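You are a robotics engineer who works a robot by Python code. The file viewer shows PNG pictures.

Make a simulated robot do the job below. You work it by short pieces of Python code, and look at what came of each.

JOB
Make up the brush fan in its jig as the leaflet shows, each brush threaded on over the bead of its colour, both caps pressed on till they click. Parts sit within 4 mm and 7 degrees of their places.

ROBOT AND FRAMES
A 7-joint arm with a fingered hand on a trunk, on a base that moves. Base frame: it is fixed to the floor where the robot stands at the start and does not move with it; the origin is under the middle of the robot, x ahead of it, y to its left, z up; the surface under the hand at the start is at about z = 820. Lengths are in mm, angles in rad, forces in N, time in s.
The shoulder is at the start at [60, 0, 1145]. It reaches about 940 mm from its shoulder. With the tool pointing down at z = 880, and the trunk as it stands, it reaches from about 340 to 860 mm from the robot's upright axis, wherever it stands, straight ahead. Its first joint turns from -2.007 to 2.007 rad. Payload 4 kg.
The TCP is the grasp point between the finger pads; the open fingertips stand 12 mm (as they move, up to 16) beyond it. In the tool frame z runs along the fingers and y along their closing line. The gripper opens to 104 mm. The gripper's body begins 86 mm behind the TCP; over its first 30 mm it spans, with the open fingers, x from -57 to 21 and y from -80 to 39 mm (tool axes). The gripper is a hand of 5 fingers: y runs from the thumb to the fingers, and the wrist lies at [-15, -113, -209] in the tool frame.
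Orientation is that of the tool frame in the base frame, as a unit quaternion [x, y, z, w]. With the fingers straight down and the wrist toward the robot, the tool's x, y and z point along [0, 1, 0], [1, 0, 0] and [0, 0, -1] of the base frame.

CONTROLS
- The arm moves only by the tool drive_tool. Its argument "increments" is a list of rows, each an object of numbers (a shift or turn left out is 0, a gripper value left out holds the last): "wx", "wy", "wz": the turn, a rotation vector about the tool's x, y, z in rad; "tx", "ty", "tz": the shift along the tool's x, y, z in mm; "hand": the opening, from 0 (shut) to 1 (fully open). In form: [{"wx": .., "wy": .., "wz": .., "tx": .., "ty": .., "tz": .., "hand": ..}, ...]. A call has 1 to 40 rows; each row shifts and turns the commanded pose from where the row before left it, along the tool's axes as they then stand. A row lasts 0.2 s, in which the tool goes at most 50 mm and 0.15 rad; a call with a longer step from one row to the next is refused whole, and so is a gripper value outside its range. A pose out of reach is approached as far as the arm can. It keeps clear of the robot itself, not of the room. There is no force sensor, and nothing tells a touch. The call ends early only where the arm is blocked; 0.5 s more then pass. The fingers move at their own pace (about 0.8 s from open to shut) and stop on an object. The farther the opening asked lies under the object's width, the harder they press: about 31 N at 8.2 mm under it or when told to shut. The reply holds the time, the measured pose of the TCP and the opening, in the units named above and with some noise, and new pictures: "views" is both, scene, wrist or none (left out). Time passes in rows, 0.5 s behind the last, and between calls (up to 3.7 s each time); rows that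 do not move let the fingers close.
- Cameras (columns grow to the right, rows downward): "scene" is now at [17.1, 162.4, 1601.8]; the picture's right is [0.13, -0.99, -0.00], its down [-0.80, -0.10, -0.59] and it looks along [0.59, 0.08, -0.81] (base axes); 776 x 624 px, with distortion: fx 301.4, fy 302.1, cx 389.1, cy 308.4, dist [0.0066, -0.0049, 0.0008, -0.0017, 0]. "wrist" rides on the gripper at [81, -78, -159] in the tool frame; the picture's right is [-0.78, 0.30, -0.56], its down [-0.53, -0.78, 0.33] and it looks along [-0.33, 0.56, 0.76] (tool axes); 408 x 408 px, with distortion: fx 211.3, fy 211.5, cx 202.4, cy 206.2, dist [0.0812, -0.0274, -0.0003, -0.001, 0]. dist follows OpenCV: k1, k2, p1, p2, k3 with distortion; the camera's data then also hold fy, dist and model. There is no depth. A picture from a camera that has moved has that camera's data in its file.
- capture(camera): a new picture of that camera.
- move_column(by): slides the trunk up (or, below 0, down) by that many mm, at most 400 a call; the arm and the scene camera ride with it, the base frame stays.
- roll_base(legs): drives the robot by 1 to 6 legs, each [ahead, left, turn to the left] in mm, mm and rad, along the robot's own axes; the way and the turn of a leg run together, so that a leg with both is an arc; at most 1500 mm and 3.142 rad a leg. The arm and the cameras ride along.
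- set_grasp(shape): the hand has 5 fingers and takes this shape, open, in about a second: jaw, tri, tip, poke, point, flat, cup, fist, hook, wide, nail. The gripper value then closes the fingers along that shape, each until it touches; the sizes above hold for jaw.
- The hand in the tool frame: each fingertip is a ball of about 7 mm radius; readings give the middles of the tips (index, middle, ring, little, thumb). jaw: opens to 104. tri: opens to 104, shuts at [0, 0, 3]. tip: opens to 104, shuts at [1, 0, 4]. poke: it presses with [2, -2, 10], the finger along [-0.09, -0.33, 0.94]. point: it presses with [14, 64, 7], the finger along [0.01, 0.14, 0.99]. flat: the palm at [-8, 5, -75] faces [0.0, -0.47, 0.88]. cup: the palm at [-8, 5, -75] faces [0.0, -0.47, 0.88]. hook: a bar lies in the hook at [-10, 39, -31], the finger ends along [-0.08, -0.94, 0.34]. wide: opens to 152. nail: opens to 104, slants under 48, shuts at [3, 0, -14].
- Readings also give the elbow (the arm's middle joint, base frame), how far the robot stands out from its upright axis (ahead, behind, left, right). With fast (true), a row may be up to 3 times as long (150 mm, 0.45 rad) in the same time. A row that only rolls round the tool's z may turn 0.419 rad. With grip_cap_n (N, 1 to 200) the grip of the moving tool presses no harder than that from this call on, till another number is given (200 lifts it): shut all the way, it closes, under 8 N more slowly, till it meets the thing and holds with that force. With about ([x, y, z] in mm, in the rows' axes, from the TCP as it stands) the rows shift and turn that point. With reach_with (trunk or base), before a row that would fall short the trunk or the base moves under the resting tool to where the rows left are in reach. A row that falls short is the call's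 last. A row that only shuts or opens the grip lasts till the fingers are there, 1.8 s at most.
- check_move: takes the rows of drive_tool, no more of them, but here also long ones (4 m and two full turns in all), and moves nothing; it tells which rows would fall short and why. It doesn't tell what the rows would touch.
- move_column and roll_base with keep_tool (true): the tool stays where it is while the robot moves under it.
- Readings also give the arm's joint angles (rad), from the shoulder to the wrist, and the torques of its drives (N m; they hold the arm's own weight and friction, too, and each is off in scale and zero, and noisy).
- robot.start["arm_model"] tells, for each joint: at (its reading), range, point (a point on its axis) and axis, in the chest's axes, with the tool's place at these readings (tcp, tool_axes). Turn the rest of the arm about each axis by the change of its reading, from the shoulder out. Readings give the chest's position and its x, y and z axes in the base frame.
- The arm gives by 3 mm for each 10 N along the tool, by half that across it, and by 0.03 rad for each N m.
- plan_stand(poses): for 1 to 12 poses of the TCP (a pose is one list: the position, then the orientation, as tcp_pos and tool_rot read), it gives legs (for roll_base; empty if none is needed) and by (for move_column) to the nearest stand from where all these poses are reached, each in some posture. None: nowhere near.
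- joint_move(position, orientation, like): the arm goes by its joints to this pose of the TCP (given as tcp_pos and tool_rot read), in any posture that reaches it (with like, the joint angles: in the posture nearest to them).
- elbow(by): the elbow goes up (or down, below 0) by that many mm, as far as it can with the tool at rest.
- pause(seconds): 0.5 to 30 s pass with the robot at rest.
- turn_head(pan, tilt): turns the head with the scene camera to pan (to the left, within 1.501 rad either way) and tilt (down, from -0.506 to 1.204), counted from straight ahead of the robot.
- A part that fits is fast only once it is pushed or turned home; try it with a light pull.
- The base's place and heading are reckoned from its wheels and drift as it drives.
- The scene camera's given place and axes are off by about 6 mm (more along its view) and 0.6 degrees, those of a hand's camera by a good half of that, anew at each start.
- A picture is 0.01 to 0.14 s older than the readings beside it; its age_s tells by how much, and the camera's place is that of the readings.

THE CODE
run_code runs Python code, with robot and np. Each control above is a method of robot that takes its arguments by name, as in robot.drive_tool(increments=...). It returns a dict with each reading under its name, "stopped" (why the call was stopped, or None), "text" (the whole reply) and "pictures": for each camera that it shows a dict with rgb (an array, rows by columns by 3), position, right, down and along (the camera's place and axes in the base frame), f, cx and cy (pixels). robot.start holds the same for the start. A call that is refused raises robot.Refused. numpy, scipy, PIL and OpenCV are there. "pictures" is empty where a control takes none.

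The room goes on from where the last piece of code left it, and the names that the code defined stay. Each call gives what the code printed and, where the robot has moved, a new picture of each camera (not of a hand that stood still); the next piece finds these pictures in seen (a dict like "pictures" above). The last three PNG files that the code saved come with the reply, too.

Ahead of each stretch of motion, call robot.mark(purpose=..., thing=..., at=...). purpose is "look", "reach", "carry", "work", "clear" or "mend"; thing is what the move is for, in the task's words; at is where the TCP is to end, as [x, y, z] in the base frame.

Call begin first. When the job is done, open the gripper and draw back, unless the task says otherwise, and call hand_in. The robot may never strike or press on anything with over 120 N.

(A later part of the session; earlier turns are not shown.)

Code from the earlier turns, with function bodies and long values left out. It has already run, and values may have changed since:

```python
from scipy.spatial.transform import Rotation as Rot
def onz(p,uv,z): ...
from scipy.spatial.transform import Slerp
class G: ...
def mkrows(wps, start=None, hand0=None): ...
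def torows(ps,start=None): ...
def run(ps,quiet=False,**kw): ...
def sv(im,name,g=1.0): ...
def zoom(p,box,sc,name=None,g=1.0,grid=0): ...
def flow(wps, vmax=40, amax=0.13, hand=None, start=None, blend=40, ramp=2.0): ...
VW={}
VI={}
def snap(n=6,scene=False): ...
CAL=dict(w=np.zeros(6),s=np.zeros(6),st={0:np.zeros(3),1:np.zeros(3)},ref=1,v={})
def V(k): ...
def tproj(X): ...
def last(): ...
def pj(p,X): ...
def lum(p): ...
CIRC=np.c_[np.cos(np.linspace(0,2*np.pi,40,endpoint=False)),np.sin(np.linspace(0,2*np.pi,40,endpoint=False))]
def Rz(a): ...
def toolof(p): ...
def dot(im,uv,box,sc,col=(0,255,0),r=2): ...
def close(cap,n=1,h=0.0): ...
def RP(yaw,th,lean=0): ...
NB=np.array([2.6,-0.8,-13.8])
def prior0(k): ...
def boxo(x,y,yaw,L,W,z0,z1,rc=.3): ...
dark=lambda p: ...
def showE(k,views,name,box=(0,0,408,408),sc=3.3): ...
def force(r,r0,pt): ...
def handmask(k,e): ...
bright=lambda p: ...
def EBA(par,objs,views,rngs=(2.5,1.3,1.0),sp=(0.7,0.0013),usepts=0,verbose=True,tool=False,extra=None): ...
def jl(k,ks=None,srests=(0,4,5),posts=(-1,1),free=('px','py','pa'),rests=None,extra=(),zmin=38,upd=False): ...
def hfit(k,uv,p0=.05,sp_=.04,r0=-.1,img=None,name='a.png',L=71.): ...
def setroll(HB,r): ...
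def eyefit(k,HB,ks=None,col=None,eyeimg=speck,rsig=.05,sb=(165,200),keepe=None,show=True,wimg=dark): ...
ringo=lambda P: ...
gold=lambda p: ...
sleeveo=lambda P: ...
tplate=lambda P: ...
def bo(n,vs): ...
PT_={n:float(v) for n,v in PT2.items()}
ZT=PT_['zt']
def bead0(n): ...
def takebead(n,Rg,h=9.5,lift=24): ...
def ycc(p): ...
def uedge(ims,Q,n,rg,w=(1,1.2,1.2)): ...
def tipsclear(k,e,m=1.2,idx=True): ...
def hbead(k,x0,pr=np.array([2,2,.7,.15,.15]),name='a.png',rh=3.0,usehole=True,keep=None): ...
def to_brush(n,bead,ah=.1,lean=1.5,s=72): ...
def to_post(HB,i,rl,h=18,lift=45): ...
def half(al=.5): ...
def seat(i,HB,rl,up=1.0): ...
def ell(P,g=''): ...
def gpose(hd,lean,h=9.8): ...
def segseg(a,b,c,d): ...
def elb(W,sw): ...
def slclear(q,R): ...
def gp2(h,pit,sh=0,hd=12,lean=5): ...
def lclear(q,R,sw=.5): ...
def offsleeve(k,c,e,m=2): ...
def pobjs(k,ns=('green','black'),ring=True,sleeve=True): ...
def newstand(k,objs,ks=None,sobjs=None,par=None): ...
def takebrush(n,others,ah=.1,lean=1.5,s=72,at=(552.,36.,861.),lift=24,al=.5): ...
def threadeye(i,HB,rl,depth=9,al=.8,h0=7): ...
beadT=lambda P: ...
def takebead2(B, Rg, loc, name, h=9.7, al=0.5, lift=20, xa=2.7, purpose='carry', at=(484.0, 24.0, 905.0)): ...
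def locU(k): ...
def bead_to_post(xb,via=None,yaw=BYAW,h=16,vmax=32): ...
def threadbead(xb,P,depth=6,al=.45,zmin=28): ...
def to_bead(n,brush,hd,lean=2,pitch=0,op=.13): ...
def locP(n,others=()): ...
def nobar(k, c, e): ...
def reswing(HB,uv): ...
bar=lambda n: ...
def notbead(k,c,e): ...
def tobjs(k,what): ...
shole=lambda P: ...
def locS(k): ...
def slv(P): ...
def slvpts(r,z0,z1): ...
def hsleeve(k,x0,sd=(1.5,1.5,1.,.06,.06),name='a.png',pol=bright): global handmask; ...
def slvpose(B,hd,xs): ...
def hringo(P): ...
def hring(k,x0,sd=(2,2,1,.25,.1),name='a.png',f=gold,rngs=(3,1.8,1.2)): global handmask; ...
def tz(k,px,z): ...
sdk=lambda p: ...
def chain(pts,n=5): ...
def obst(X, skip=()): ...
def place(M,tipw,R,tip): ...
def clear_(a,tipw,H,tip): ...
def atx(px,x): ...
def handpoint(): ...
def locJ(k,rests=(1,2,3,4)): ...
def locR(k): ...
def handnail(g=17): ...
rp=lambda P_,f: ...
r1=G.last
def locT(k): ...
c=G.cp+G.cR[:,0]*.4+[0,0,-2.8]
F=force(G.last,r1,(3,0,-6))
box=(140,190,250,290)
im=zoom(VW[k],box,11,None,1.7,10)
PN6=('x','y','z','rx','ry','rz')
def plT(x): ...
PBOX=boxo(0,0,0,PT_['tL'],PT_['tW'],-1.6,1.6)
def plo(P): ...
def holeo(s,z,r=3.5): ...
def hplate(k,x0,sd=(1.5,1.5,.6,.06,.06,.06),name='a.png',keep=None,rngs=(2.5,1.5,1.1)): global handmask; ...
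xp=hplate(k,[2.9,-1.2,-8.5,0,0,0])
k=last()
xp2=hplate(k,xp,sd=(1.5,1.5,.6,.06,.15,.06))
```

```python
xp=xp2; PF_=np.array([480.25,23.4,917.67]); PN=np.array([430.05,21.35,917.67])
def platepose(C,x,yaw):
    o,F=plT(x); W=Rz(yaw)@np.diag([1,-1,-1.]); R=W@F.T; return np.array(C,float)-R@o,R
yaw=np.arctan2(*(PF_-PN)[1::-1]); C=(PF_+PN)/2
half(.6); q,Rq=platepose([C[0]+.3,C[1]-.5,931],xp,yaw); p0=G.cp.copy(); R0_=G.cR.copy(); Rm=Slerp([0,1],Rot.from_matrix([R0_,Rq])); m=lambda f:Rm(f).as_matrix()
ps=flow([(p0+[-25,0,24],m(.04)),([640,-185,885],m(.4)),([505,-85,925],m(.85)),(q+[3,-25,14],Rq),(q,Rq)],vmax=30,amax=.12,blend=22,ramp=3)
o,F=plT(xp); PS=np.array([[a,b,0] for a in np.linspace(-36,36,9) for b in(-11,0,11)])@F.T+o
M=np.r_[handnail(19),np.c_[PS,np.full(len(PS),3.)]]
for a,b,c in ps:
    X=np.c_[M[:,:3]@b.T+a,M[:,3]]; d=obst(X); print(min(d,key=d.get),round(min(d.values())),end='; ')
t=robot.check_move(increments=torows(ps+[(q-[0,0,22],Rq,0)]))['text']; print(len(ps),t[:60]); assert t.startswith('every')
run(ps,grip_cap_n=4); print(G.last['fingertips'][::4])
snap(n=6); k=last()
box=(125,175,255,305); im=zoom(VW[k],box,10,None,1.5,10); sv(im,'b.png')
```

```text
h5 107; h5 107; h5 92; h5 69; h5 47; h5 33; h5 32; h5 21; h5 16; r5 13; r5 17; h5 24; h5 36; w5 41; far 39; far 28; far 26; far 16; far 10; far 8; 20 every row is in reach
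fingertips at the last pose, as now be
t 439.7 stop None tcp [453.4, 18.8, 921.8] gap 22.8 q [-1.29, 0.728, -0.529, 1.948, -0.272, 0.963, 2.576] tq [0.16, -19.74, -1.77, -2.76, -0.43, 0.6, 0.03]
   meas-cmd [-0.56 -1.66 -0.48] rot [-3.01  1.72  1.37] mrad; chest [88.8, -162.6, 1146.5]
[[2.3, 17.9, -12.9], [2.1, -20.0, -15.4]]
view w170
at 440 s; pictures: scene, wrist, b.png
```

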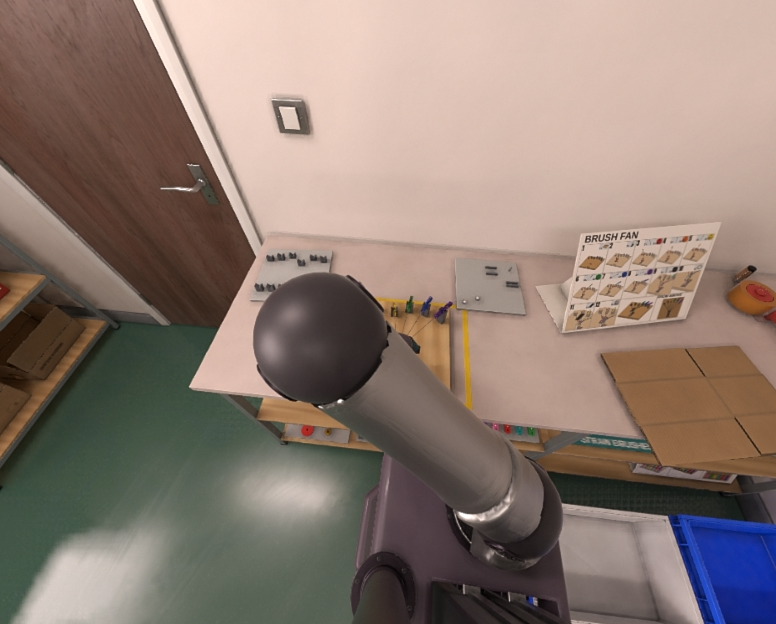

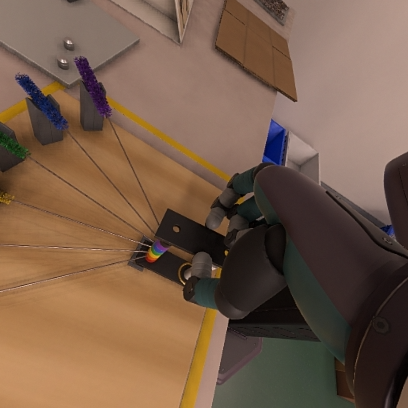

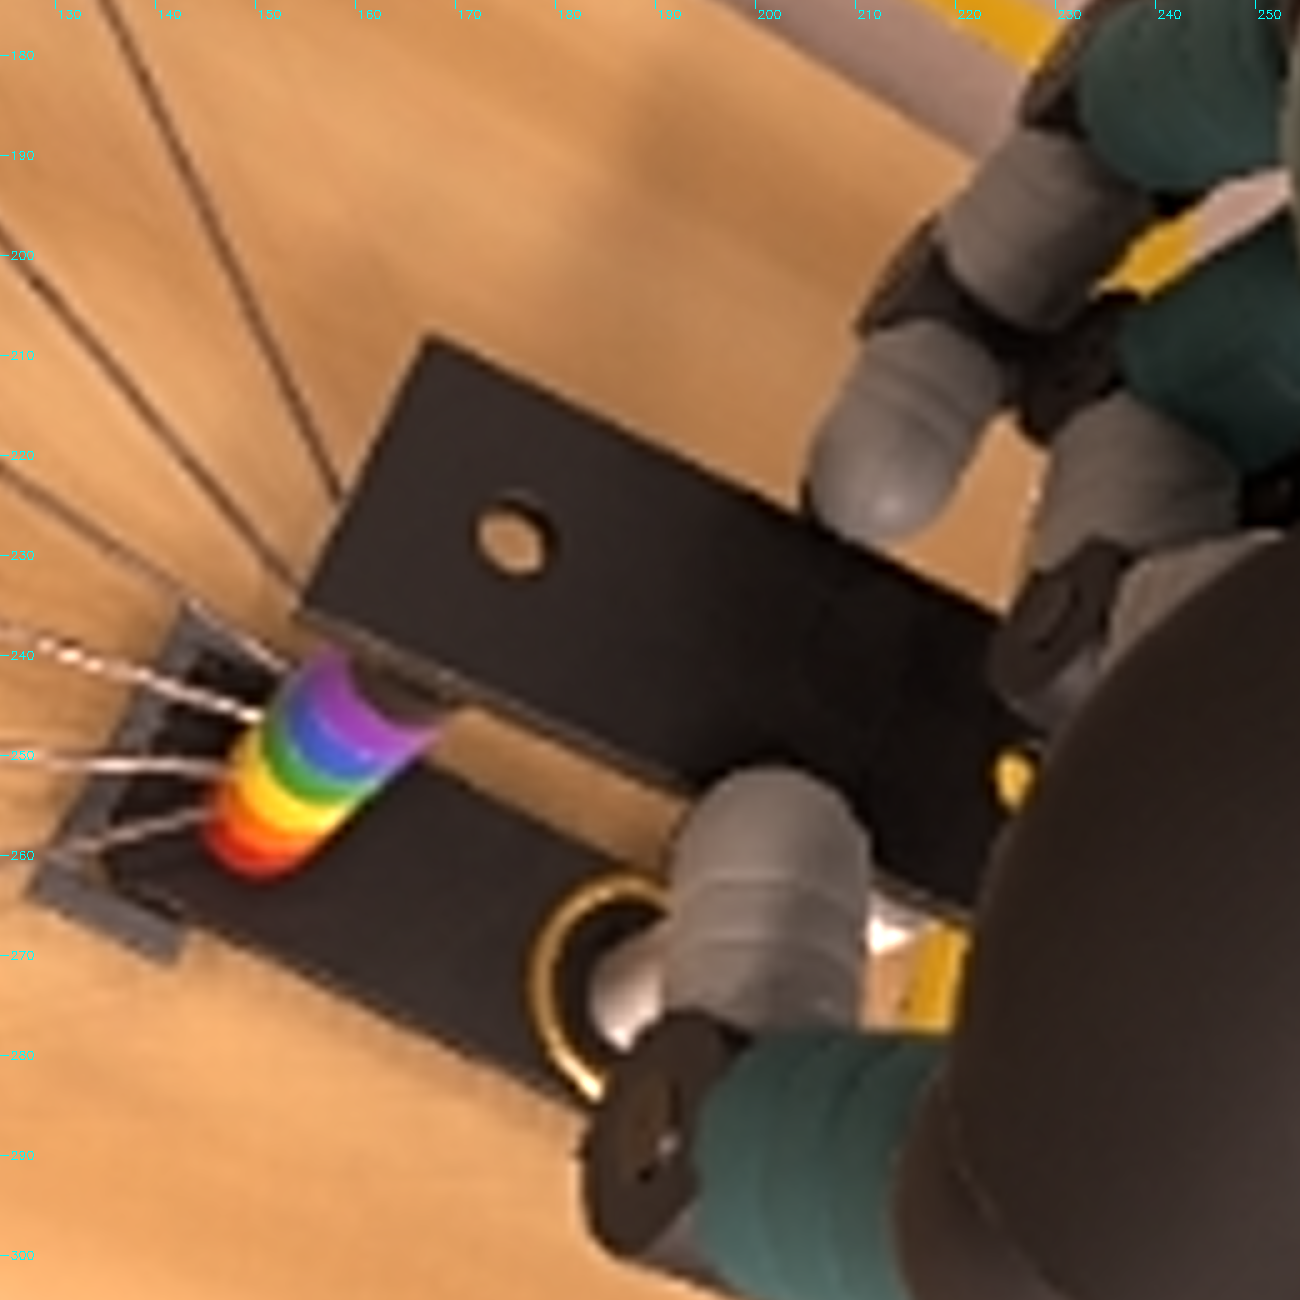

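```python
def hplate2(k,x0,sd=(1.5,1.5,.5,.05,.15,.05),name='a.png',keep=None,holes=(1,-1),rngs=(2.5,1.5,1.1)):
    global handmask; hm=handmask
    handmask=lambda k,e:tipsclear(k,e,2.)&(np.linalg.norm(e-[230,239],axis=1)>9)&(e[:,0]<221.5+np.maximum(0,(262-e[:,1])*.42))
    def lens(s,top):
        def f(k,c,e):
            o,F=plT(x0); a=tproj(o+F@[25*s,0,-1.6])[0]; b=tproj(o+F@[25*s,0,1.6])[0]; d=(b-a)/np.linalg.norm(b-a); w=(e-(a+b)/2)@d
            return (w>.8) if top else (w<-.8)
        return f
    ob=[(plo,dark,[k],(lambda k,c,e:keep(e)) if keep else None)]+[(holeo(s,z),bright,[k],lens(s,z<0)) for s in holes for z in(-1.6,1.6)]
    try: P=EBA({n:(v,s) for n,v,s in zip(PN6,x0,sd)},ob,[k],rngs=rngs,tool=True)
    finally: handmask=hm
    box=(145,195,240,280); im=zoom(VW[k],box,14,None,1.5,10)
    for i,j,e,n,w in G.EE: dot(im,e,box,14,(0,0,255),2)
    dot(im,tproj(plo(P)),box,14,r=3)
    for s in(-1,1): dot(im,tproj(holeo(s,-1.6)(P)),box,14,r=1); dot(im,tproj(holeo(s,1.6)(P)),box,14,(255,0,0),r=1)
    sv(im,name); x=np.array([P[n] for n in PN6]); print(x[:3],np.degrees(x[3:]),{a:round(float(b),3) for a,b in G.sd.items()}); return x
kp_=lambda e:~((e[:,0]>154)&(e[:,0]<172)&(e[:,1]>236))&~((e[:,0]>209)&(e[:,1]>255))
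xp=hplate2(k,xp+[0.3,0,0,0,-.06,0],keep=kp_); xp=hplate2(k,xp,keep=kp_)
VI[k]['mask']=[((168,226),(225,252),22)]
P=jl(k,rests=(3,4,5),posts=(),free=()); showE(k,[k],'b.png'); p,R=toolof(V(k)); o,F=plT(xp)
print('holes',[p+R@(o+F@[25*s,0,0]) for s in(1,-1)],'normal',R@F[:,2])
```

```text
{'x': 3.055, 'y': -1.153, 'z': -8.448, 'rx': 0.056, 'ry': -0.198, 'rz': 0.001} rms 0.38681663092046914
[ 3.05 -1.15 -8.45] [  3.18 -11.32   0.08] {'x': 0.118, 'y': 0.186, 'z': 0.323, 'rx': 0.012, 'ry': 0.016, 'rz': 0.009}
{'x': 3.076, 'y': -1.182, 'z': -8.482, 'rx': 0.062, 'ry': -0.195, 'rz': -0.001} rms 0.47644814128150925
[ 3.08 -1.18 -8.48] [  3.57 -11.18  -0.07] {'x': 0.118, 'y': 0.186, 'z': 0.323, 'rx': 0.012, 'ry': 0.016, 'rz': 0.009}
tcp [454.12  20.71 923.05] -cmd [0.16 0.25 0.77] dv [1.34 0.26 0.89 1.25 0.46 0.29] {} rms 0.65 far post [480.19  23.67 917.67]
holes [array([480.78,  23.98, 930.52]), array([430.96,  20.63, 933.17])] normal [-0.05  0.02 -1.  ]
at 440 s; pictures: a.png, b.png
```

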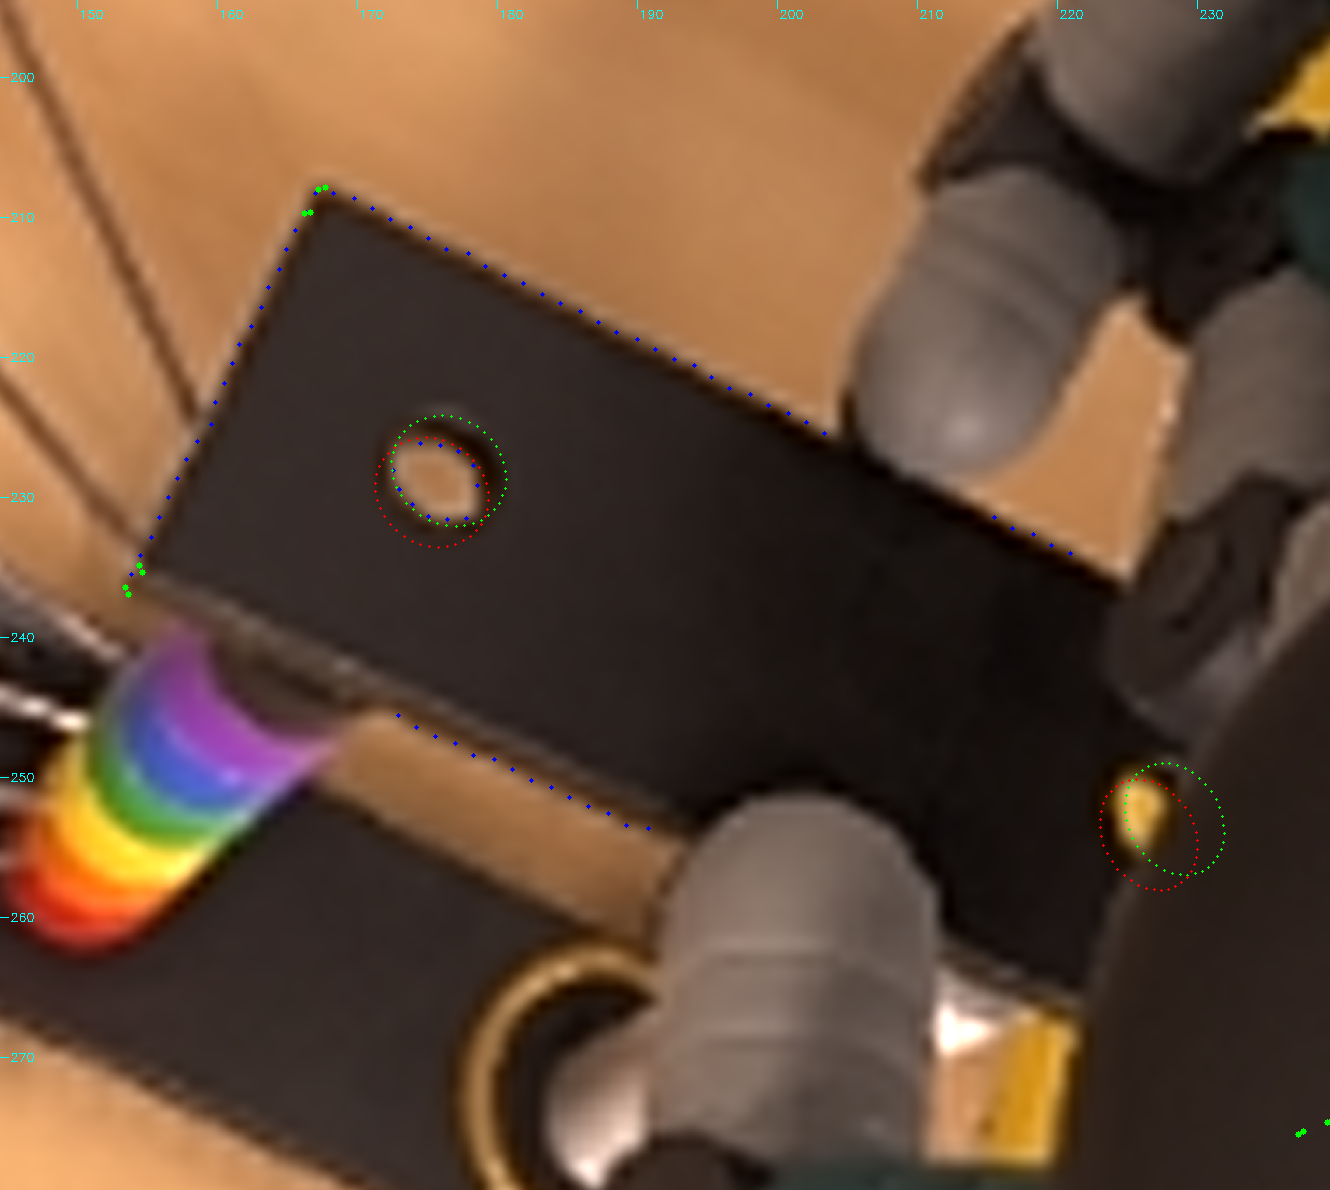

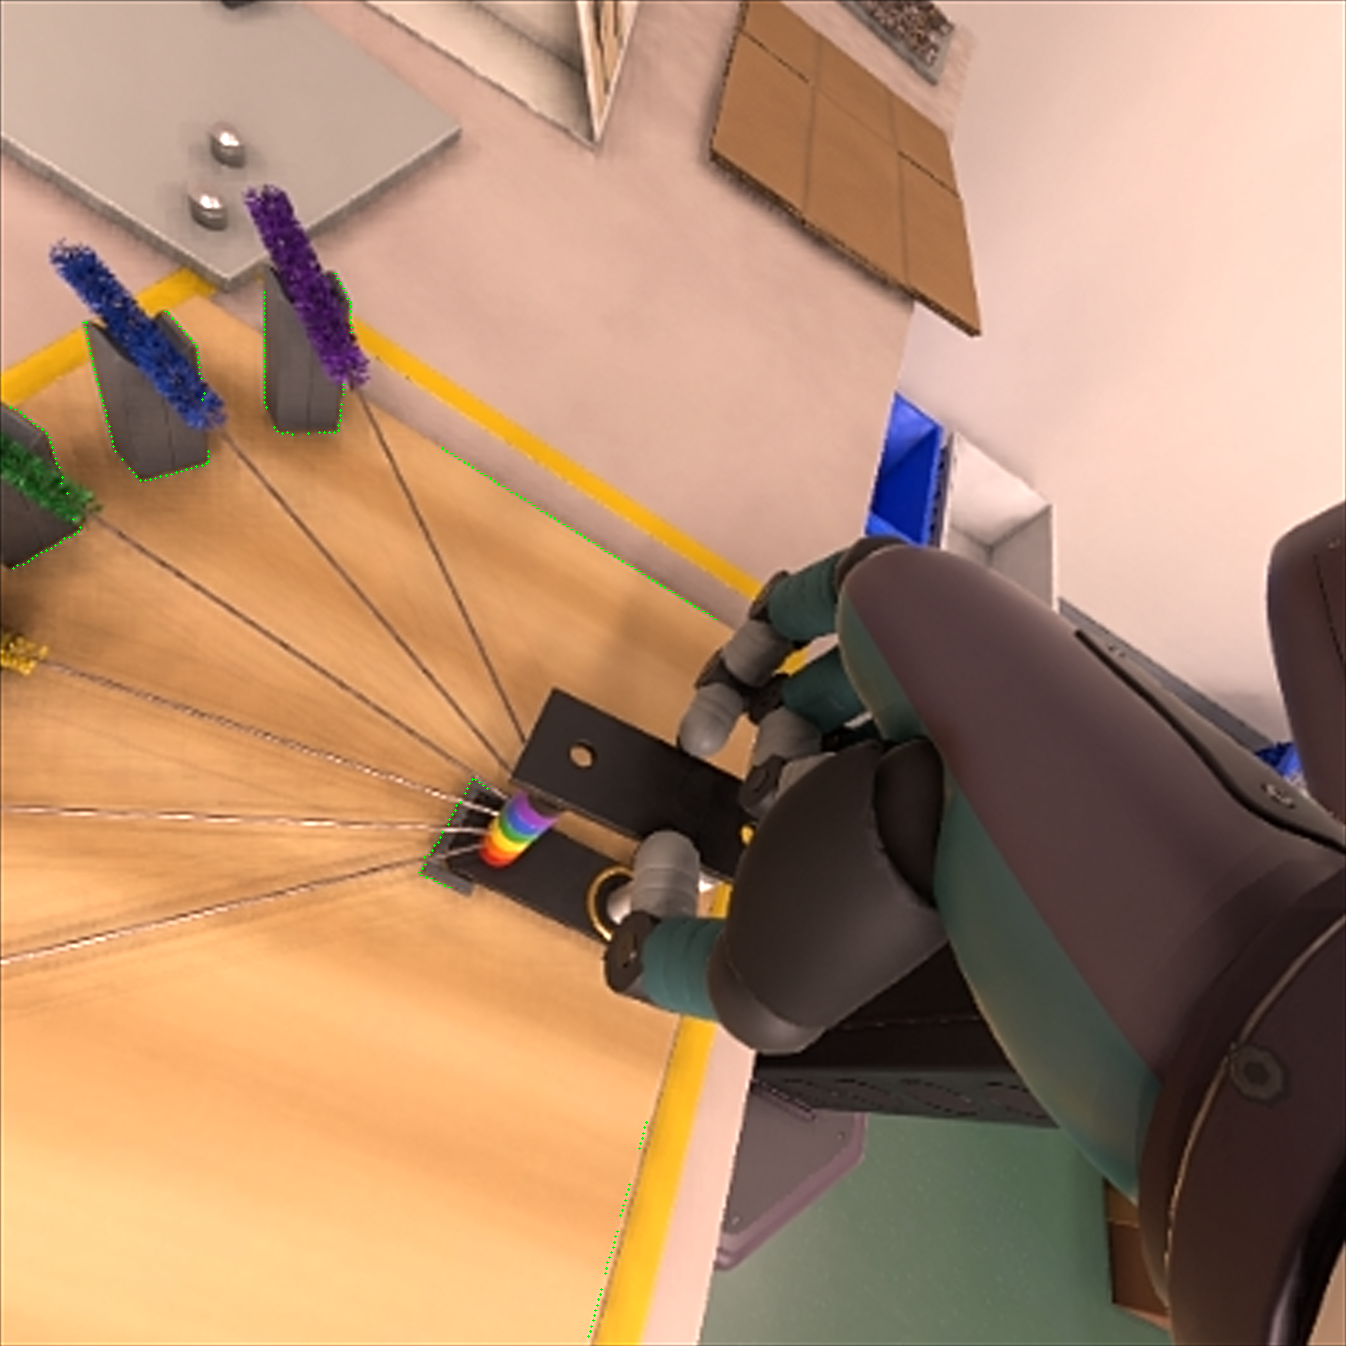

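```python
box=(135,225,235,295); im=zoom(VW[k],box,14,None,1.5,10)
for Pp,rr,z in ((PF_,6.93,842.85),(PF_,6.93,898.),(PN,5.85,842.85),(PN,5.85,880)): dot(im,pj(V(k),np.c_[CIRC*rr,np.zeros(len(CIRC))]+[Pp[0],Pp[1],z]),box,14,r=1)
sv(im,'c.png')
xp[4]=np.radians(-10.6); xp[3]=np.radians(3); half(.7)
q,Rq=platepose([C[0],C[1],924],xp,yaw); print(q,G.cp)
run(mkrows([(q,Rq,None,4)]),grip_cap_n=4); snap(n=6); k=last()
xp=hplate2(k,xp,keep=kp_); VI[k]['mask']=[((168,226),(225,252),22)]
P=jl(k,rests=(3,4,5),posts=(),free=()); p,R=toolof(V(k)); o,F=plT(xp)
print('holes',[p+R@(o+F@[25*s,0,0]) for s in(1,-1)],'normal',R@F[:,2])
```

```text
[453.75  20.68 915.17] [454.07  20.64 922.82]
t 441.4 stop None tcp [454.0, 19.3, 913.5] gap 22.8 q [-1.321, 0.77, -0.539, 1.944, -0.269, 0.953, 2.644] tq [0.28, -20.26, -2.31, -2.02, -0.61, 0.59, 0.02]
   meas-cmd [ 0.25 -1.38 -1.67] rot [-5.2   1.51 -3.99] mrad; chest [88.8, -162.6, 1146.5]
view w171
{'x': 3.124, 'y': -1.164, 'z': -8.485, 'rx': 0.06, 'ry': -0.208, 'rz': 0.005} rms 0.45926292106506655
[ 3.12 -1.16 -8.48] [  3.45 -11.91   0.29] {'x': 0.12, 'y': 0.184, 'z': 0.322, 'rx': 0.012, 'ry': 0.017, 'rz': 0.009}
tcp [453.42  21.23 914.95] -cmd [-0.32  0.55 -0.22] dv [ 1.96  0.13  1.98  2.43  0.35 -1.04] {} rms 0.60 far post [480.19  23.67 917.67]
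holes [array([479.85,  23.76, 923.23]), array([429.89,  22.1 , 924.35])] normal [-0.02  0.01 -1.  ]
at 441 s; pictures: scene, wrist, c.png, a.png
```

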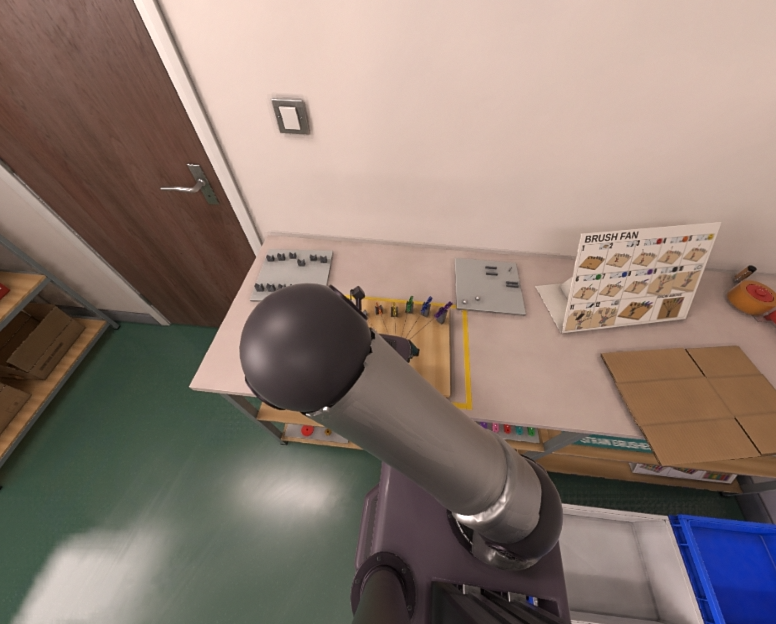

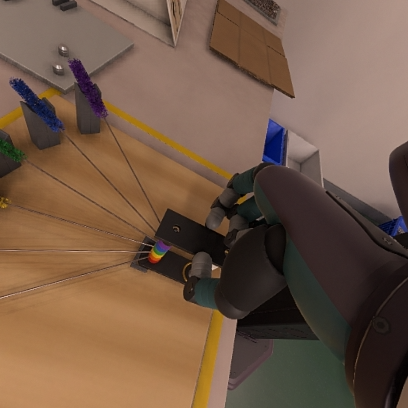

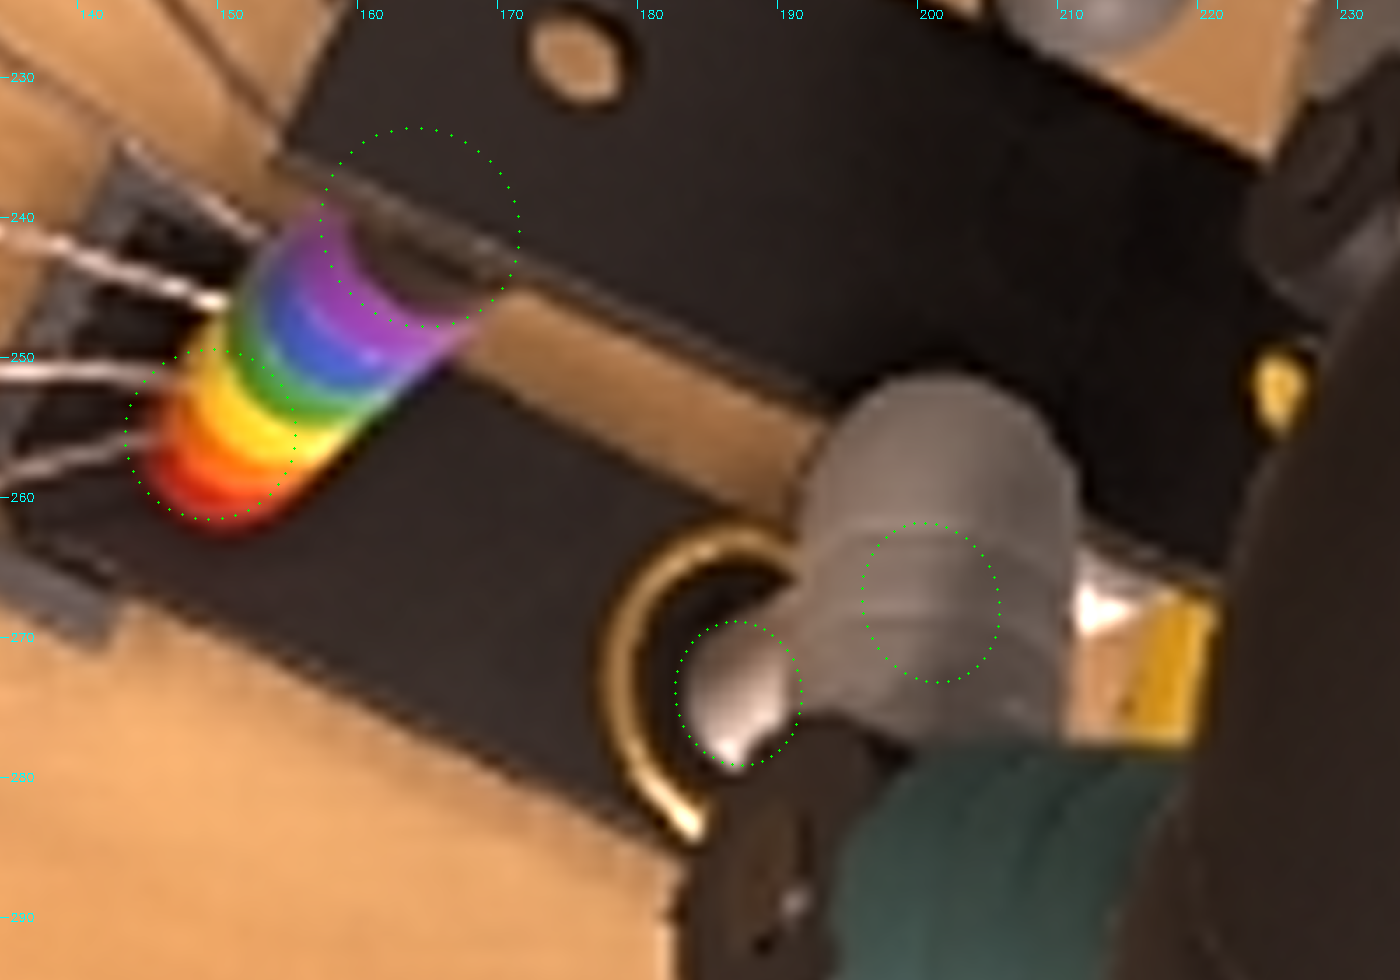

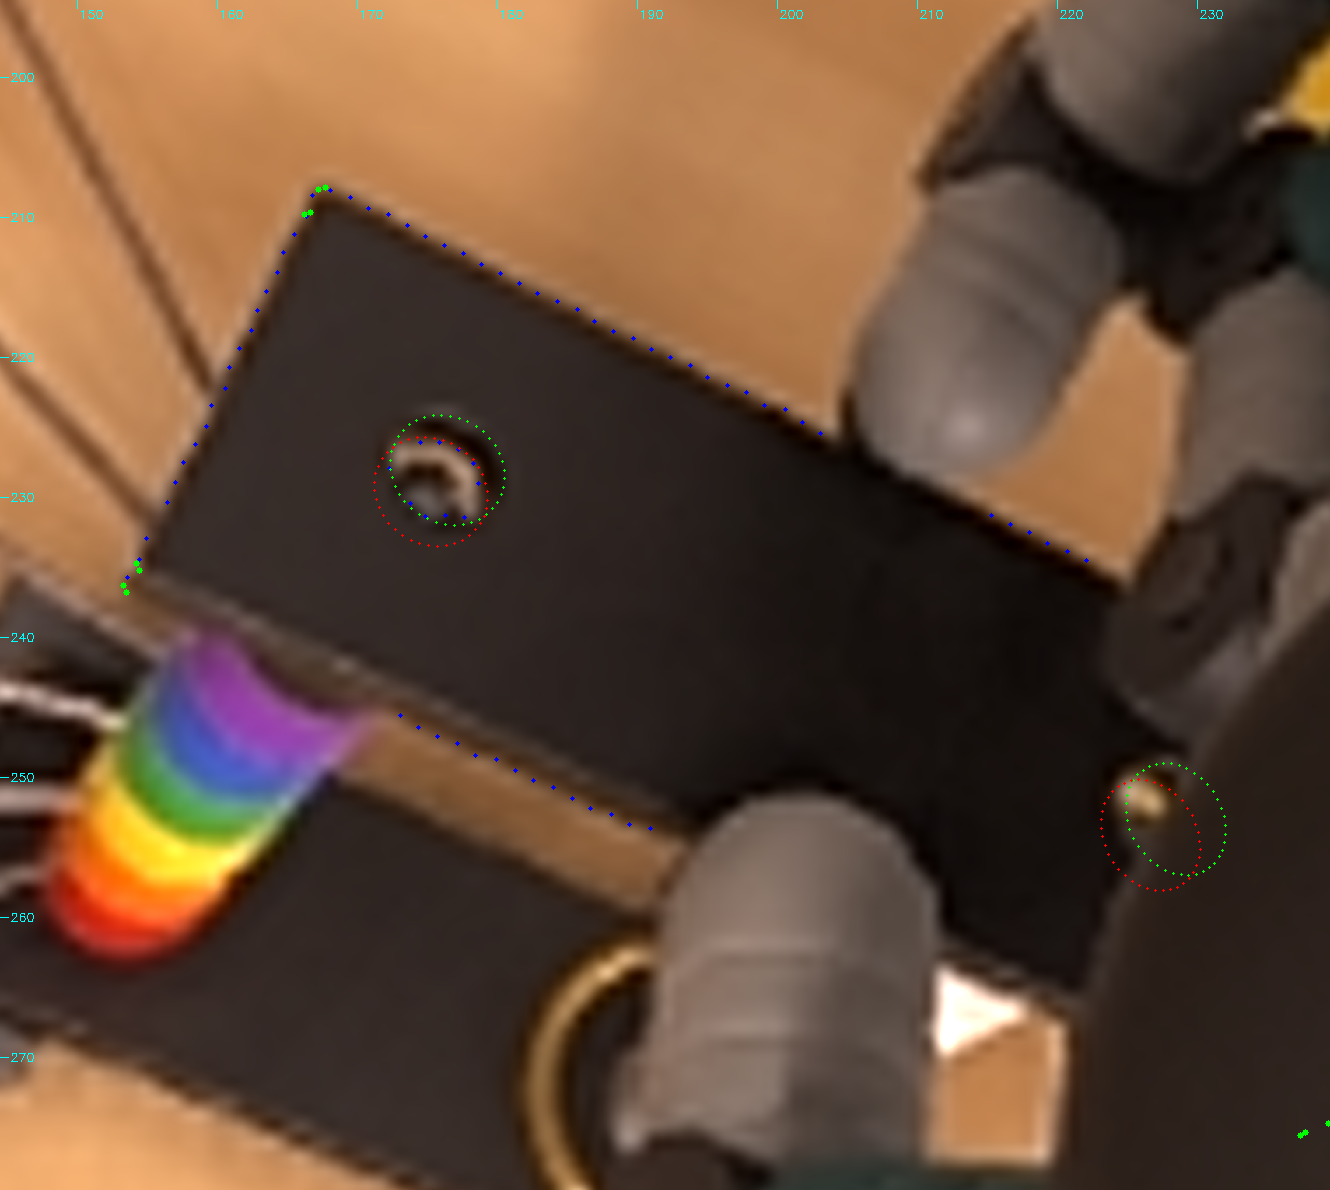

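```python
r0=G.last; c=G.cp+[0,-.3,0]
run([(c-[0,0,z],G.cR,0.) for z in (2,4.5,7,10,12.3,13.2)],grip_cap_n=4); print(force(G.last,r0,(3,0,-6)),G.last['fingertips'][::4])
snap(n=6); k=last(); xp3=hplate2(k,xp,keep=kp_,holes=()); VI[k]['mask']=[((168,226),(225,252),22)]
P=jl(k,rests=(3,4,5),posts=(),free=()); p,R=toolof(V(k)); o,F=plT(xp3)
print('holes',[p+R@(o+F@[25*s,0,0]) for s in(1,-1)],'normal',R@F[:,2])
```

```text
t 442.8 stop None tcp [455.0, 19.7, 901.7] gap 23.2 q [-1.314, 0.801, -0.531, 1.939, -0.26, 0.929, 2.653] tq [0.3, -19.64, -1.66, -1.73, -0.25, 0.46, -0.01]
   meas-cmd [ 1.25 -0.68 -0.27] rot [-5.2   1.51 -3.99] mrad; chest [88.8, -162.5, 1146.5]
(array([ 0.74, -0.1 ,  2.54]), 0.7714184712620921) [[3.1, 18.5, -13.1], [2.1, -20.0, -15.4]]
view w172
{'x': 3.106, 'y': -0.928, 'z': -8.5, 'rx': 0.06, 'ry': -0.216, 'rz': -0.004} rms 0.2937810067508916
[ 3.11 -0.93 -8.5 ] [  3.42 -12.39  -0.24] {'x': 0.118, 'y': 0.307, 'z': 0.327, 'rx': 0.032, 'ry': 0.018, 'rz': 0.011}
tcp [453.85  21.2  902.98] -cmd [0.1  0.82 1.01] dv [ 0.45 -0.5   1.3   2.88  0.32 -0.51] {} rms 0.55 far post [480.19  23.67 917.67]
holes [array([480.24,  23.71, 911.08]), array([430.31,  21.63, 912.6 ])] normal [-0.03  0.   -1.  ]
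at 443 s; pictures: scene, wrist, a.png
```

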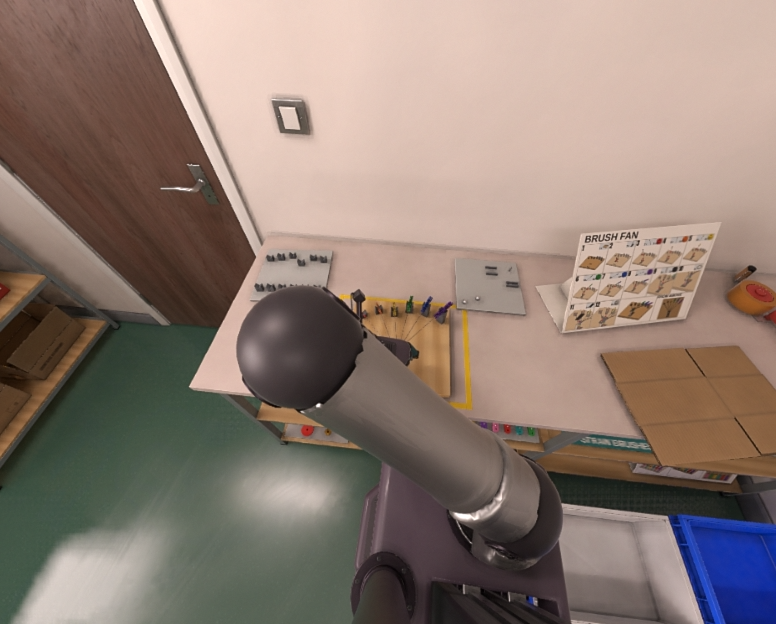

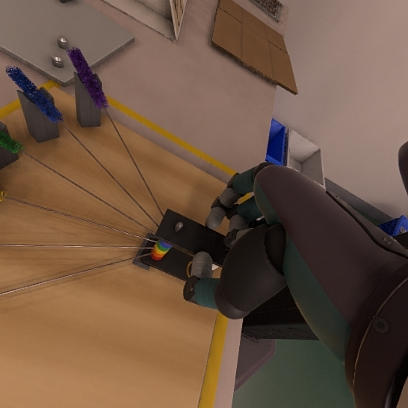

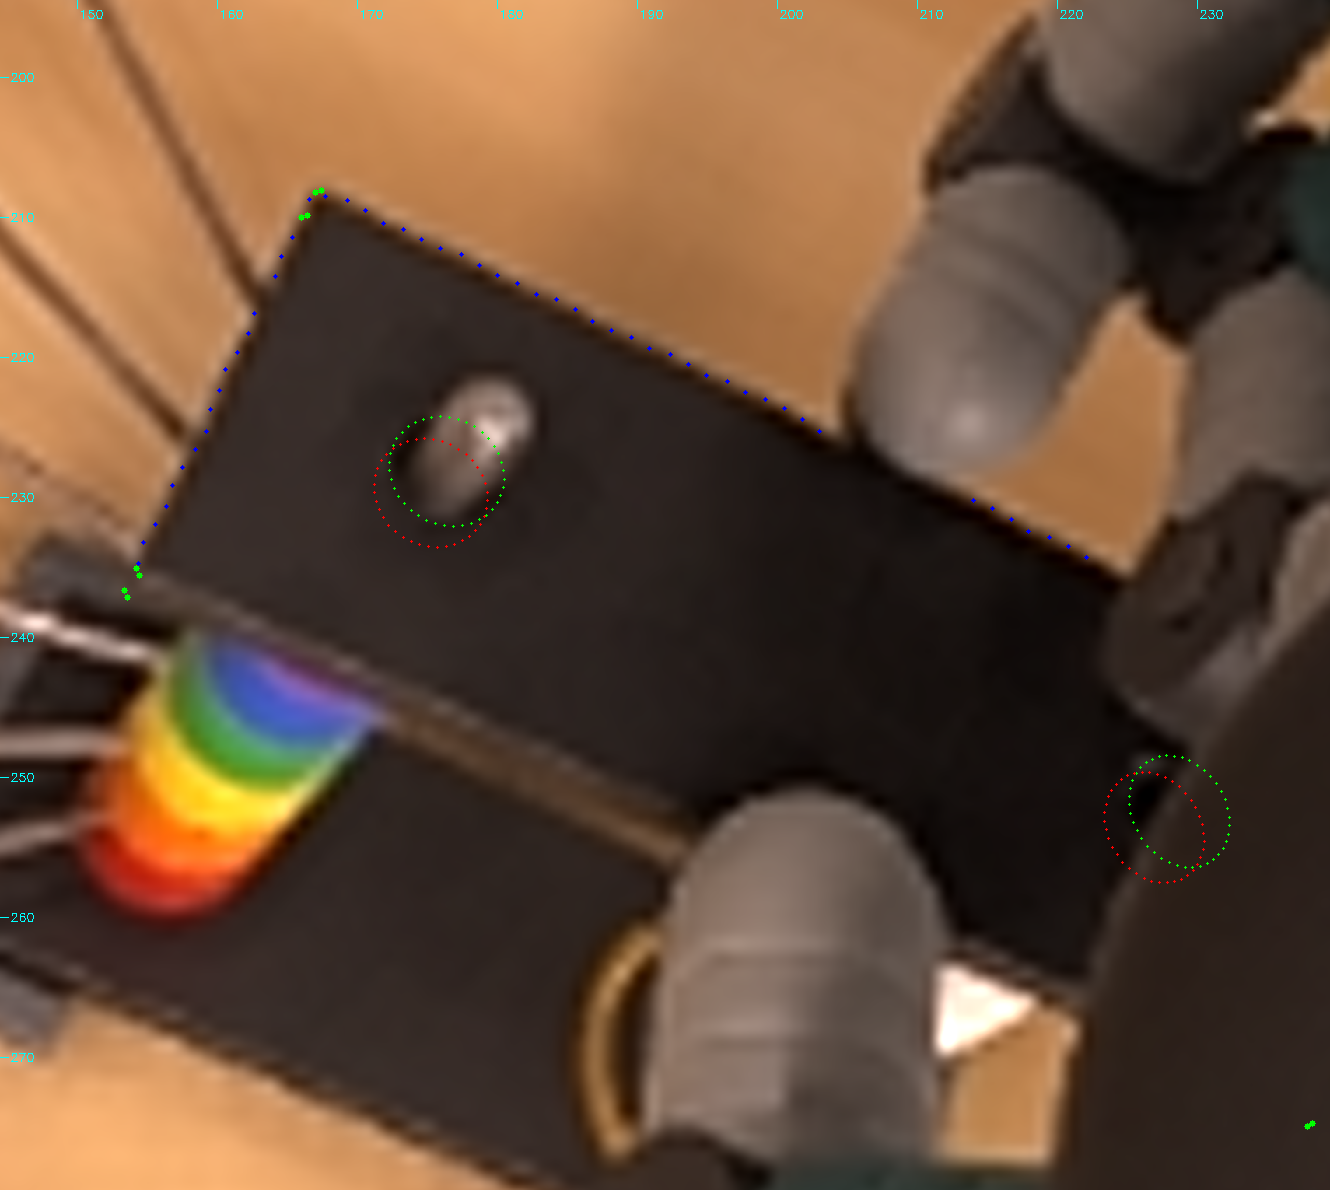

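```python
caps0=[(721,-172),(741.5,-214.5)]
def capo(n): 
    return lambda P:np.r_[np.c_[CIRC*P['cr'],np.zeros(len(CIRC))],np.c_[CIRC*P['cr'],np.full(len(CIRC),P['c1'])],np.c_[CIRC*P['ct'],np.full(len(CIRC),P['c2'])]]+[P[n+'x'],P[n+'y'],ZT]
CP={'ax':721,'ay':-172,'bx':741.5,'by':-214.5,'cr':8,'c1':10,'ct':4.5,'c2':13.5}
def capsheet(P,ks,name):
    rows=[]
    for n in 'ab':
        row=[]
        for kk in ks:
            c=pj(V(kk),[[P[n+'x'],P[n+'y'],ZT+6]])[0]; w=20 if kk in('w166','w167') else 10; cx,cy=int(np.clip(c[0],w,407-w)),int(np.clip(c[1],w,407-w)); box=(cx-w,cy-w,cx+w,cy+w); s=200//w
            im=zoom(VW[kk],box,s,None,1.3,10); dot(im,pj(V(kk),capo(n)(P))[::2],box,s,r=1); row.append(im)
        rows.append(np.hstack(row))
    sv(np.vstack(rows),name)
capsheet(CP,['w166','w157','w160','w170'],'a.png')
```

```text
at 443 s; pictures: a.png
```

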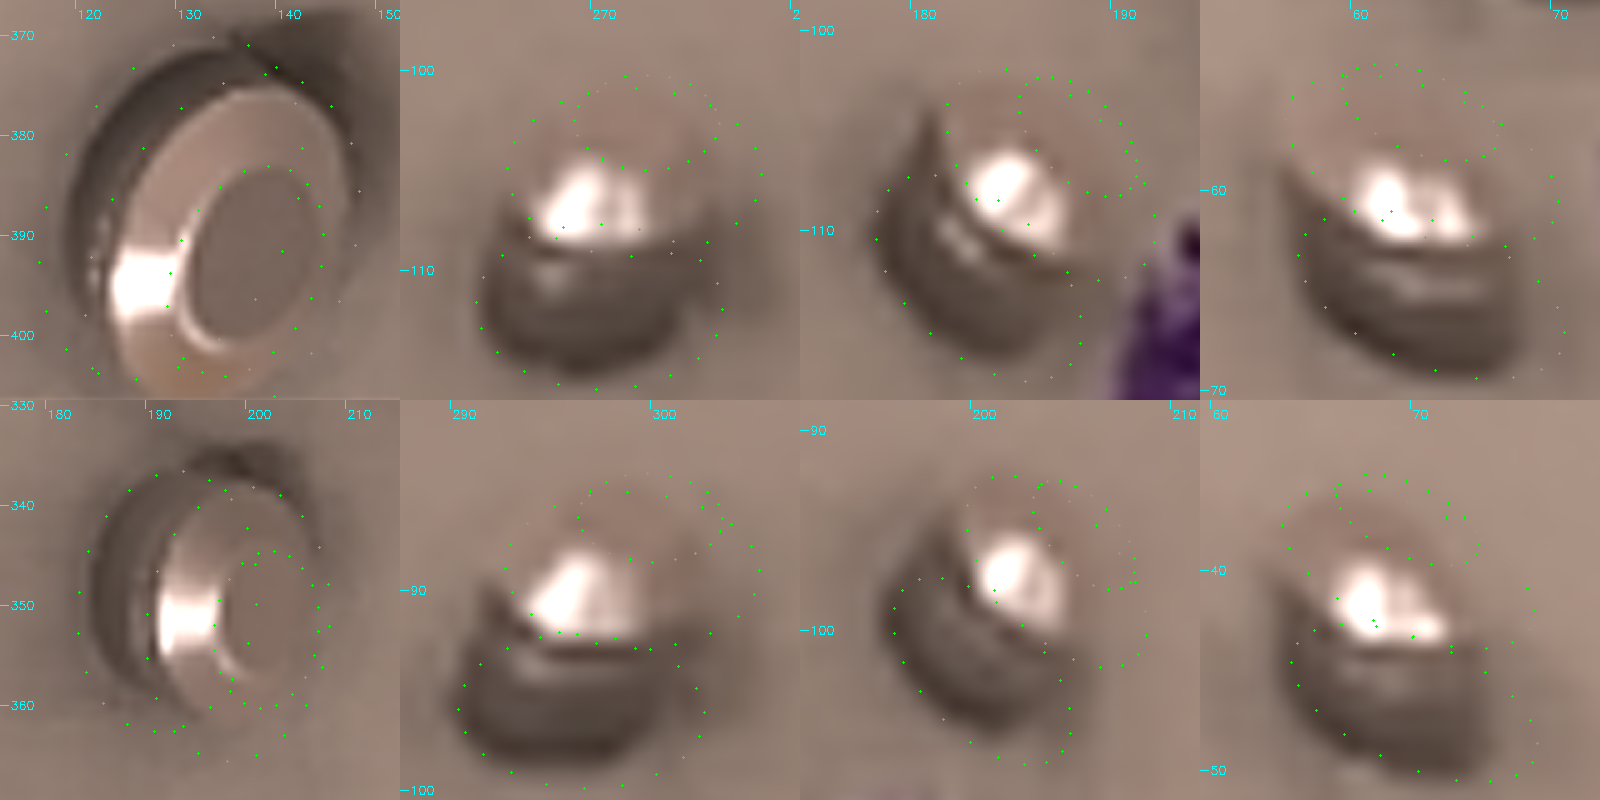

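```python
CP.update(cr=7.,c1=9.,ct=4.,c2=12.3,ax=721.2,ay=-171.7,bx=741.7,by=-214.)
def circ(n,r,z): return lambda P:np.c_[CIRC*P[r],np.full(len(CIRC),P[z] if z else 0.)]+[P[n+'x'],P[n+'y'],ZT]
def nearside(n,z,th=.3):
    def f(k,c,e):
        X=onz(c,e,ZT+z).reshape(-1,3)[:,:2]-[CP[n+'x'],CP[n+'y']]; v=c['position'][:2]-[CP[n+'x'],CP[n+'y']]; return X@v/np.linalg.norm(v)/np.linalg.norm(X,axis=1)>th
    return f
clip=lambda p:np.minimum(lum(p),np.percentile(lum(p),85))
def capobjs(n,vs): return [(circ(n,'cr',None),dark,vs,nearside(n,0,.25)),(circ(n,'cr','c1'),clip,vs,nearside(n,9,.15))]
vs=['w166','w167','w168','w157','w160','w170','w156']
hm=handmask; keepv={kk:CAL['v'].get(kk) for kk in vs}
if 'w168' not in CAL['v']: vs.remove('w168')
par={n:(v,{'cr':.6,'c1':1,'ct':0,'c2':0}.get(n,1.5)) for n,v in CP.items()}
def fitfixed(par,objs,vs,**kw):
    global prior0
    keep={kk:CAL['v'][kk].copy() for kk in vs}; p0_=prior0; prior0=lambda kk:keep[kk]
    try: return EBA(par,objs,vs,sp=(.35,.0006),**kw)
    finally: prior0=p0_; CAL['v'].update(keep)
P=fitfixed(par,capobjs('a',vs)+capobjs('b',vs),vs,rngs=(2,1.4,1.))
CP.update({n:float(v) for n,v in P.items()}); capsheet(CP,['w166','w167','w157','w160'],'a.png')
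```

```text
{'ax': 721.48, 'ay': -171.105, 'bx': 742.635, 'by': -213.018, 'cr': 7.013, 'c1': 9.943} rms 0.6587423337828788
w166 dv [ 0.26 -0.57 -0.41 -0.67 -0.82 -0.44] [ 818.63 -201.44  840.9 ]
w167 dv [ 0.2  -0.95  0.95 -0.7  -0.55 -0.5 ] [ 818.4  -200.81  823.24]
w157 dv [-0.88  0.91  1.71 -0.92  0.23 -3.5 ] [548.18 -50.3  851.11]
w160 dv [ 0.48  1.61  1.73 -0.74 -4.92 -1.61] [550.27 -85.81 867.13]
w170 dv [ 1.31 -0.12  1.33  0.59  0.27  0.09] [454.1   20.24 923.55]
w156 dv [ 0.51  0.45  0.66 -0.4  -2.32 -4.54] [486.8  -78.38 878.37]
at 443 s; pictures: a.png
```

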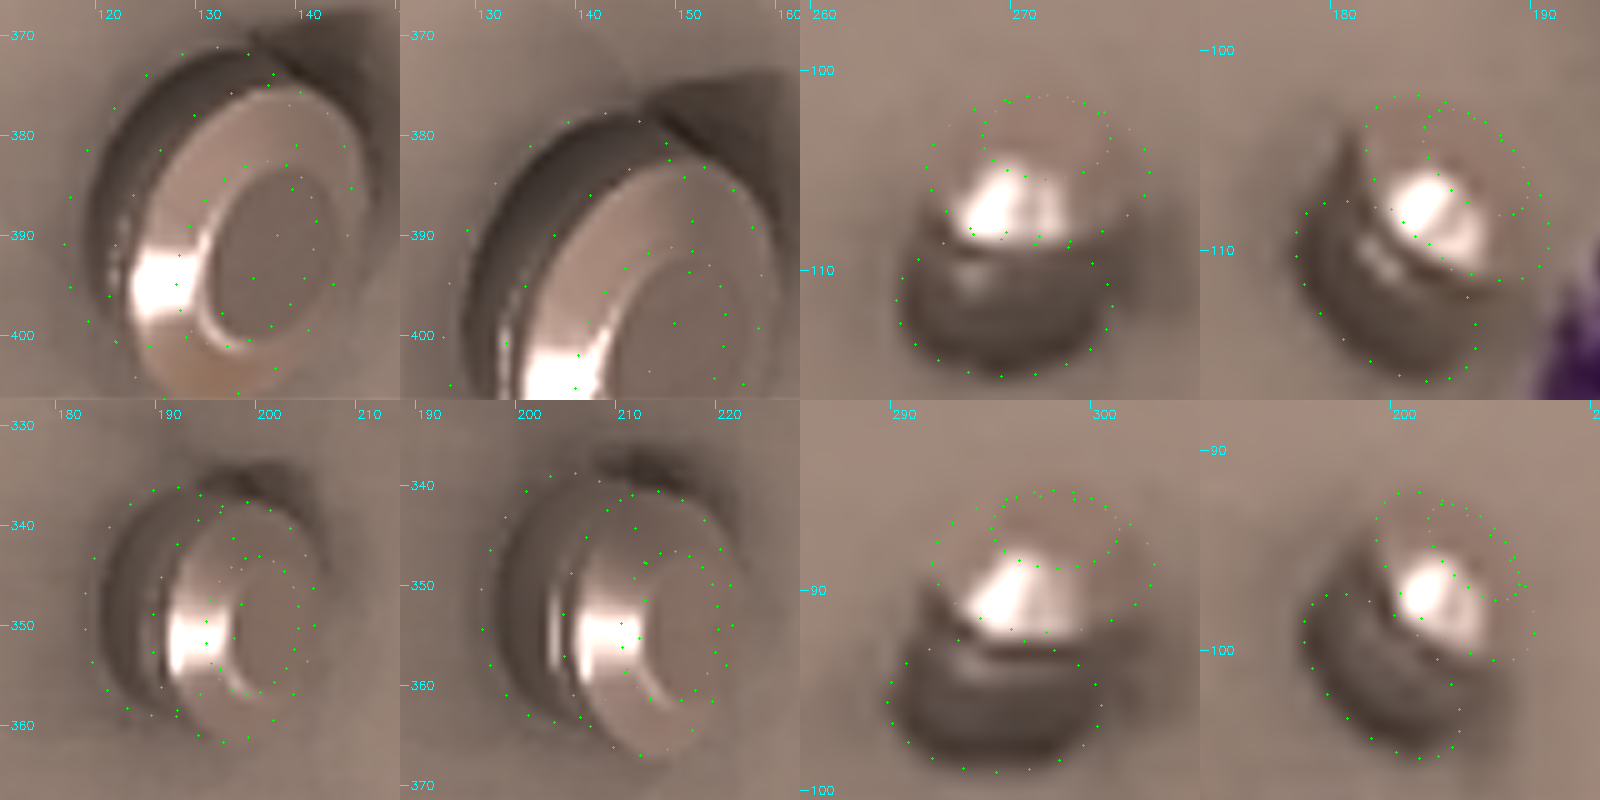

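```python
CP.update(ax=721.6,ay=-172.1,bx=742.7,by=-214.0,cr=7.,c1=9.9,c2=13.)
def capB(n): return np.array([CP[n+'x'],CP[n+'y'],ZT])
p0=G.cp.copy(); R0_=G.cR.copy(); Rg=RP(np.radians(-10),0,np.radians(2)); qg=capB('a')-Rg@[2.8,-.6,0]; qg[2]=ZT+9.6-(Rg@NB)[2]
Rm=Slerp([0,1],Rot.from_matrix([R0_,Rg])); m=lambda f:Rm(f).as_matrix()
ps=flow([(p0+[0,0,34],R0_,.37),(p0+[45,-35,52],m(.15),.24),(qg+[-10,-5,118],m(.9),.24),(qg+[0,0,50],Rg,.24),(qg+[0,0,22],Rg,.24)],vmax=34,amax=.13,blend=16,ramp=2.5)
M=handnail(21)
for a,b,c in ps+[(qg,Rg,0)]:
    X=np.c_[M[:,:3]@b.T+a,M[:,3]]; d=obst(X); print(min(d,key=d.get),round(min(d.values())),end='; ')
t=robot.check_move(increments=torows(ps+[(qg,Rg,.24)]))['text']; print(len(ps),t[:60]); assert t.startswith('every')
robot.mark(purpose='clear',thing='top plate',at=[float(v) for v in p0+[0,0,34]])
run([(p0,R0_,.37)],quiet=True); snap(n=5); k=last()
box=(140,190,250,290); sv(zoom(VW[k],box,11,None,1.6,10),'b.png')
```

```text
near 4; near 24; far 30; far 41; far 49; w5 58; h5 55; h5 49; h5 49; h5 48; h5 52; h5 58; h5 42; h5 34; h5 33; h5 34; h5 37; 16 every row is in reach
fingertips at the last pose, as now be
view w173
at 444 s; pictures: scene, wrist, b.png
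```

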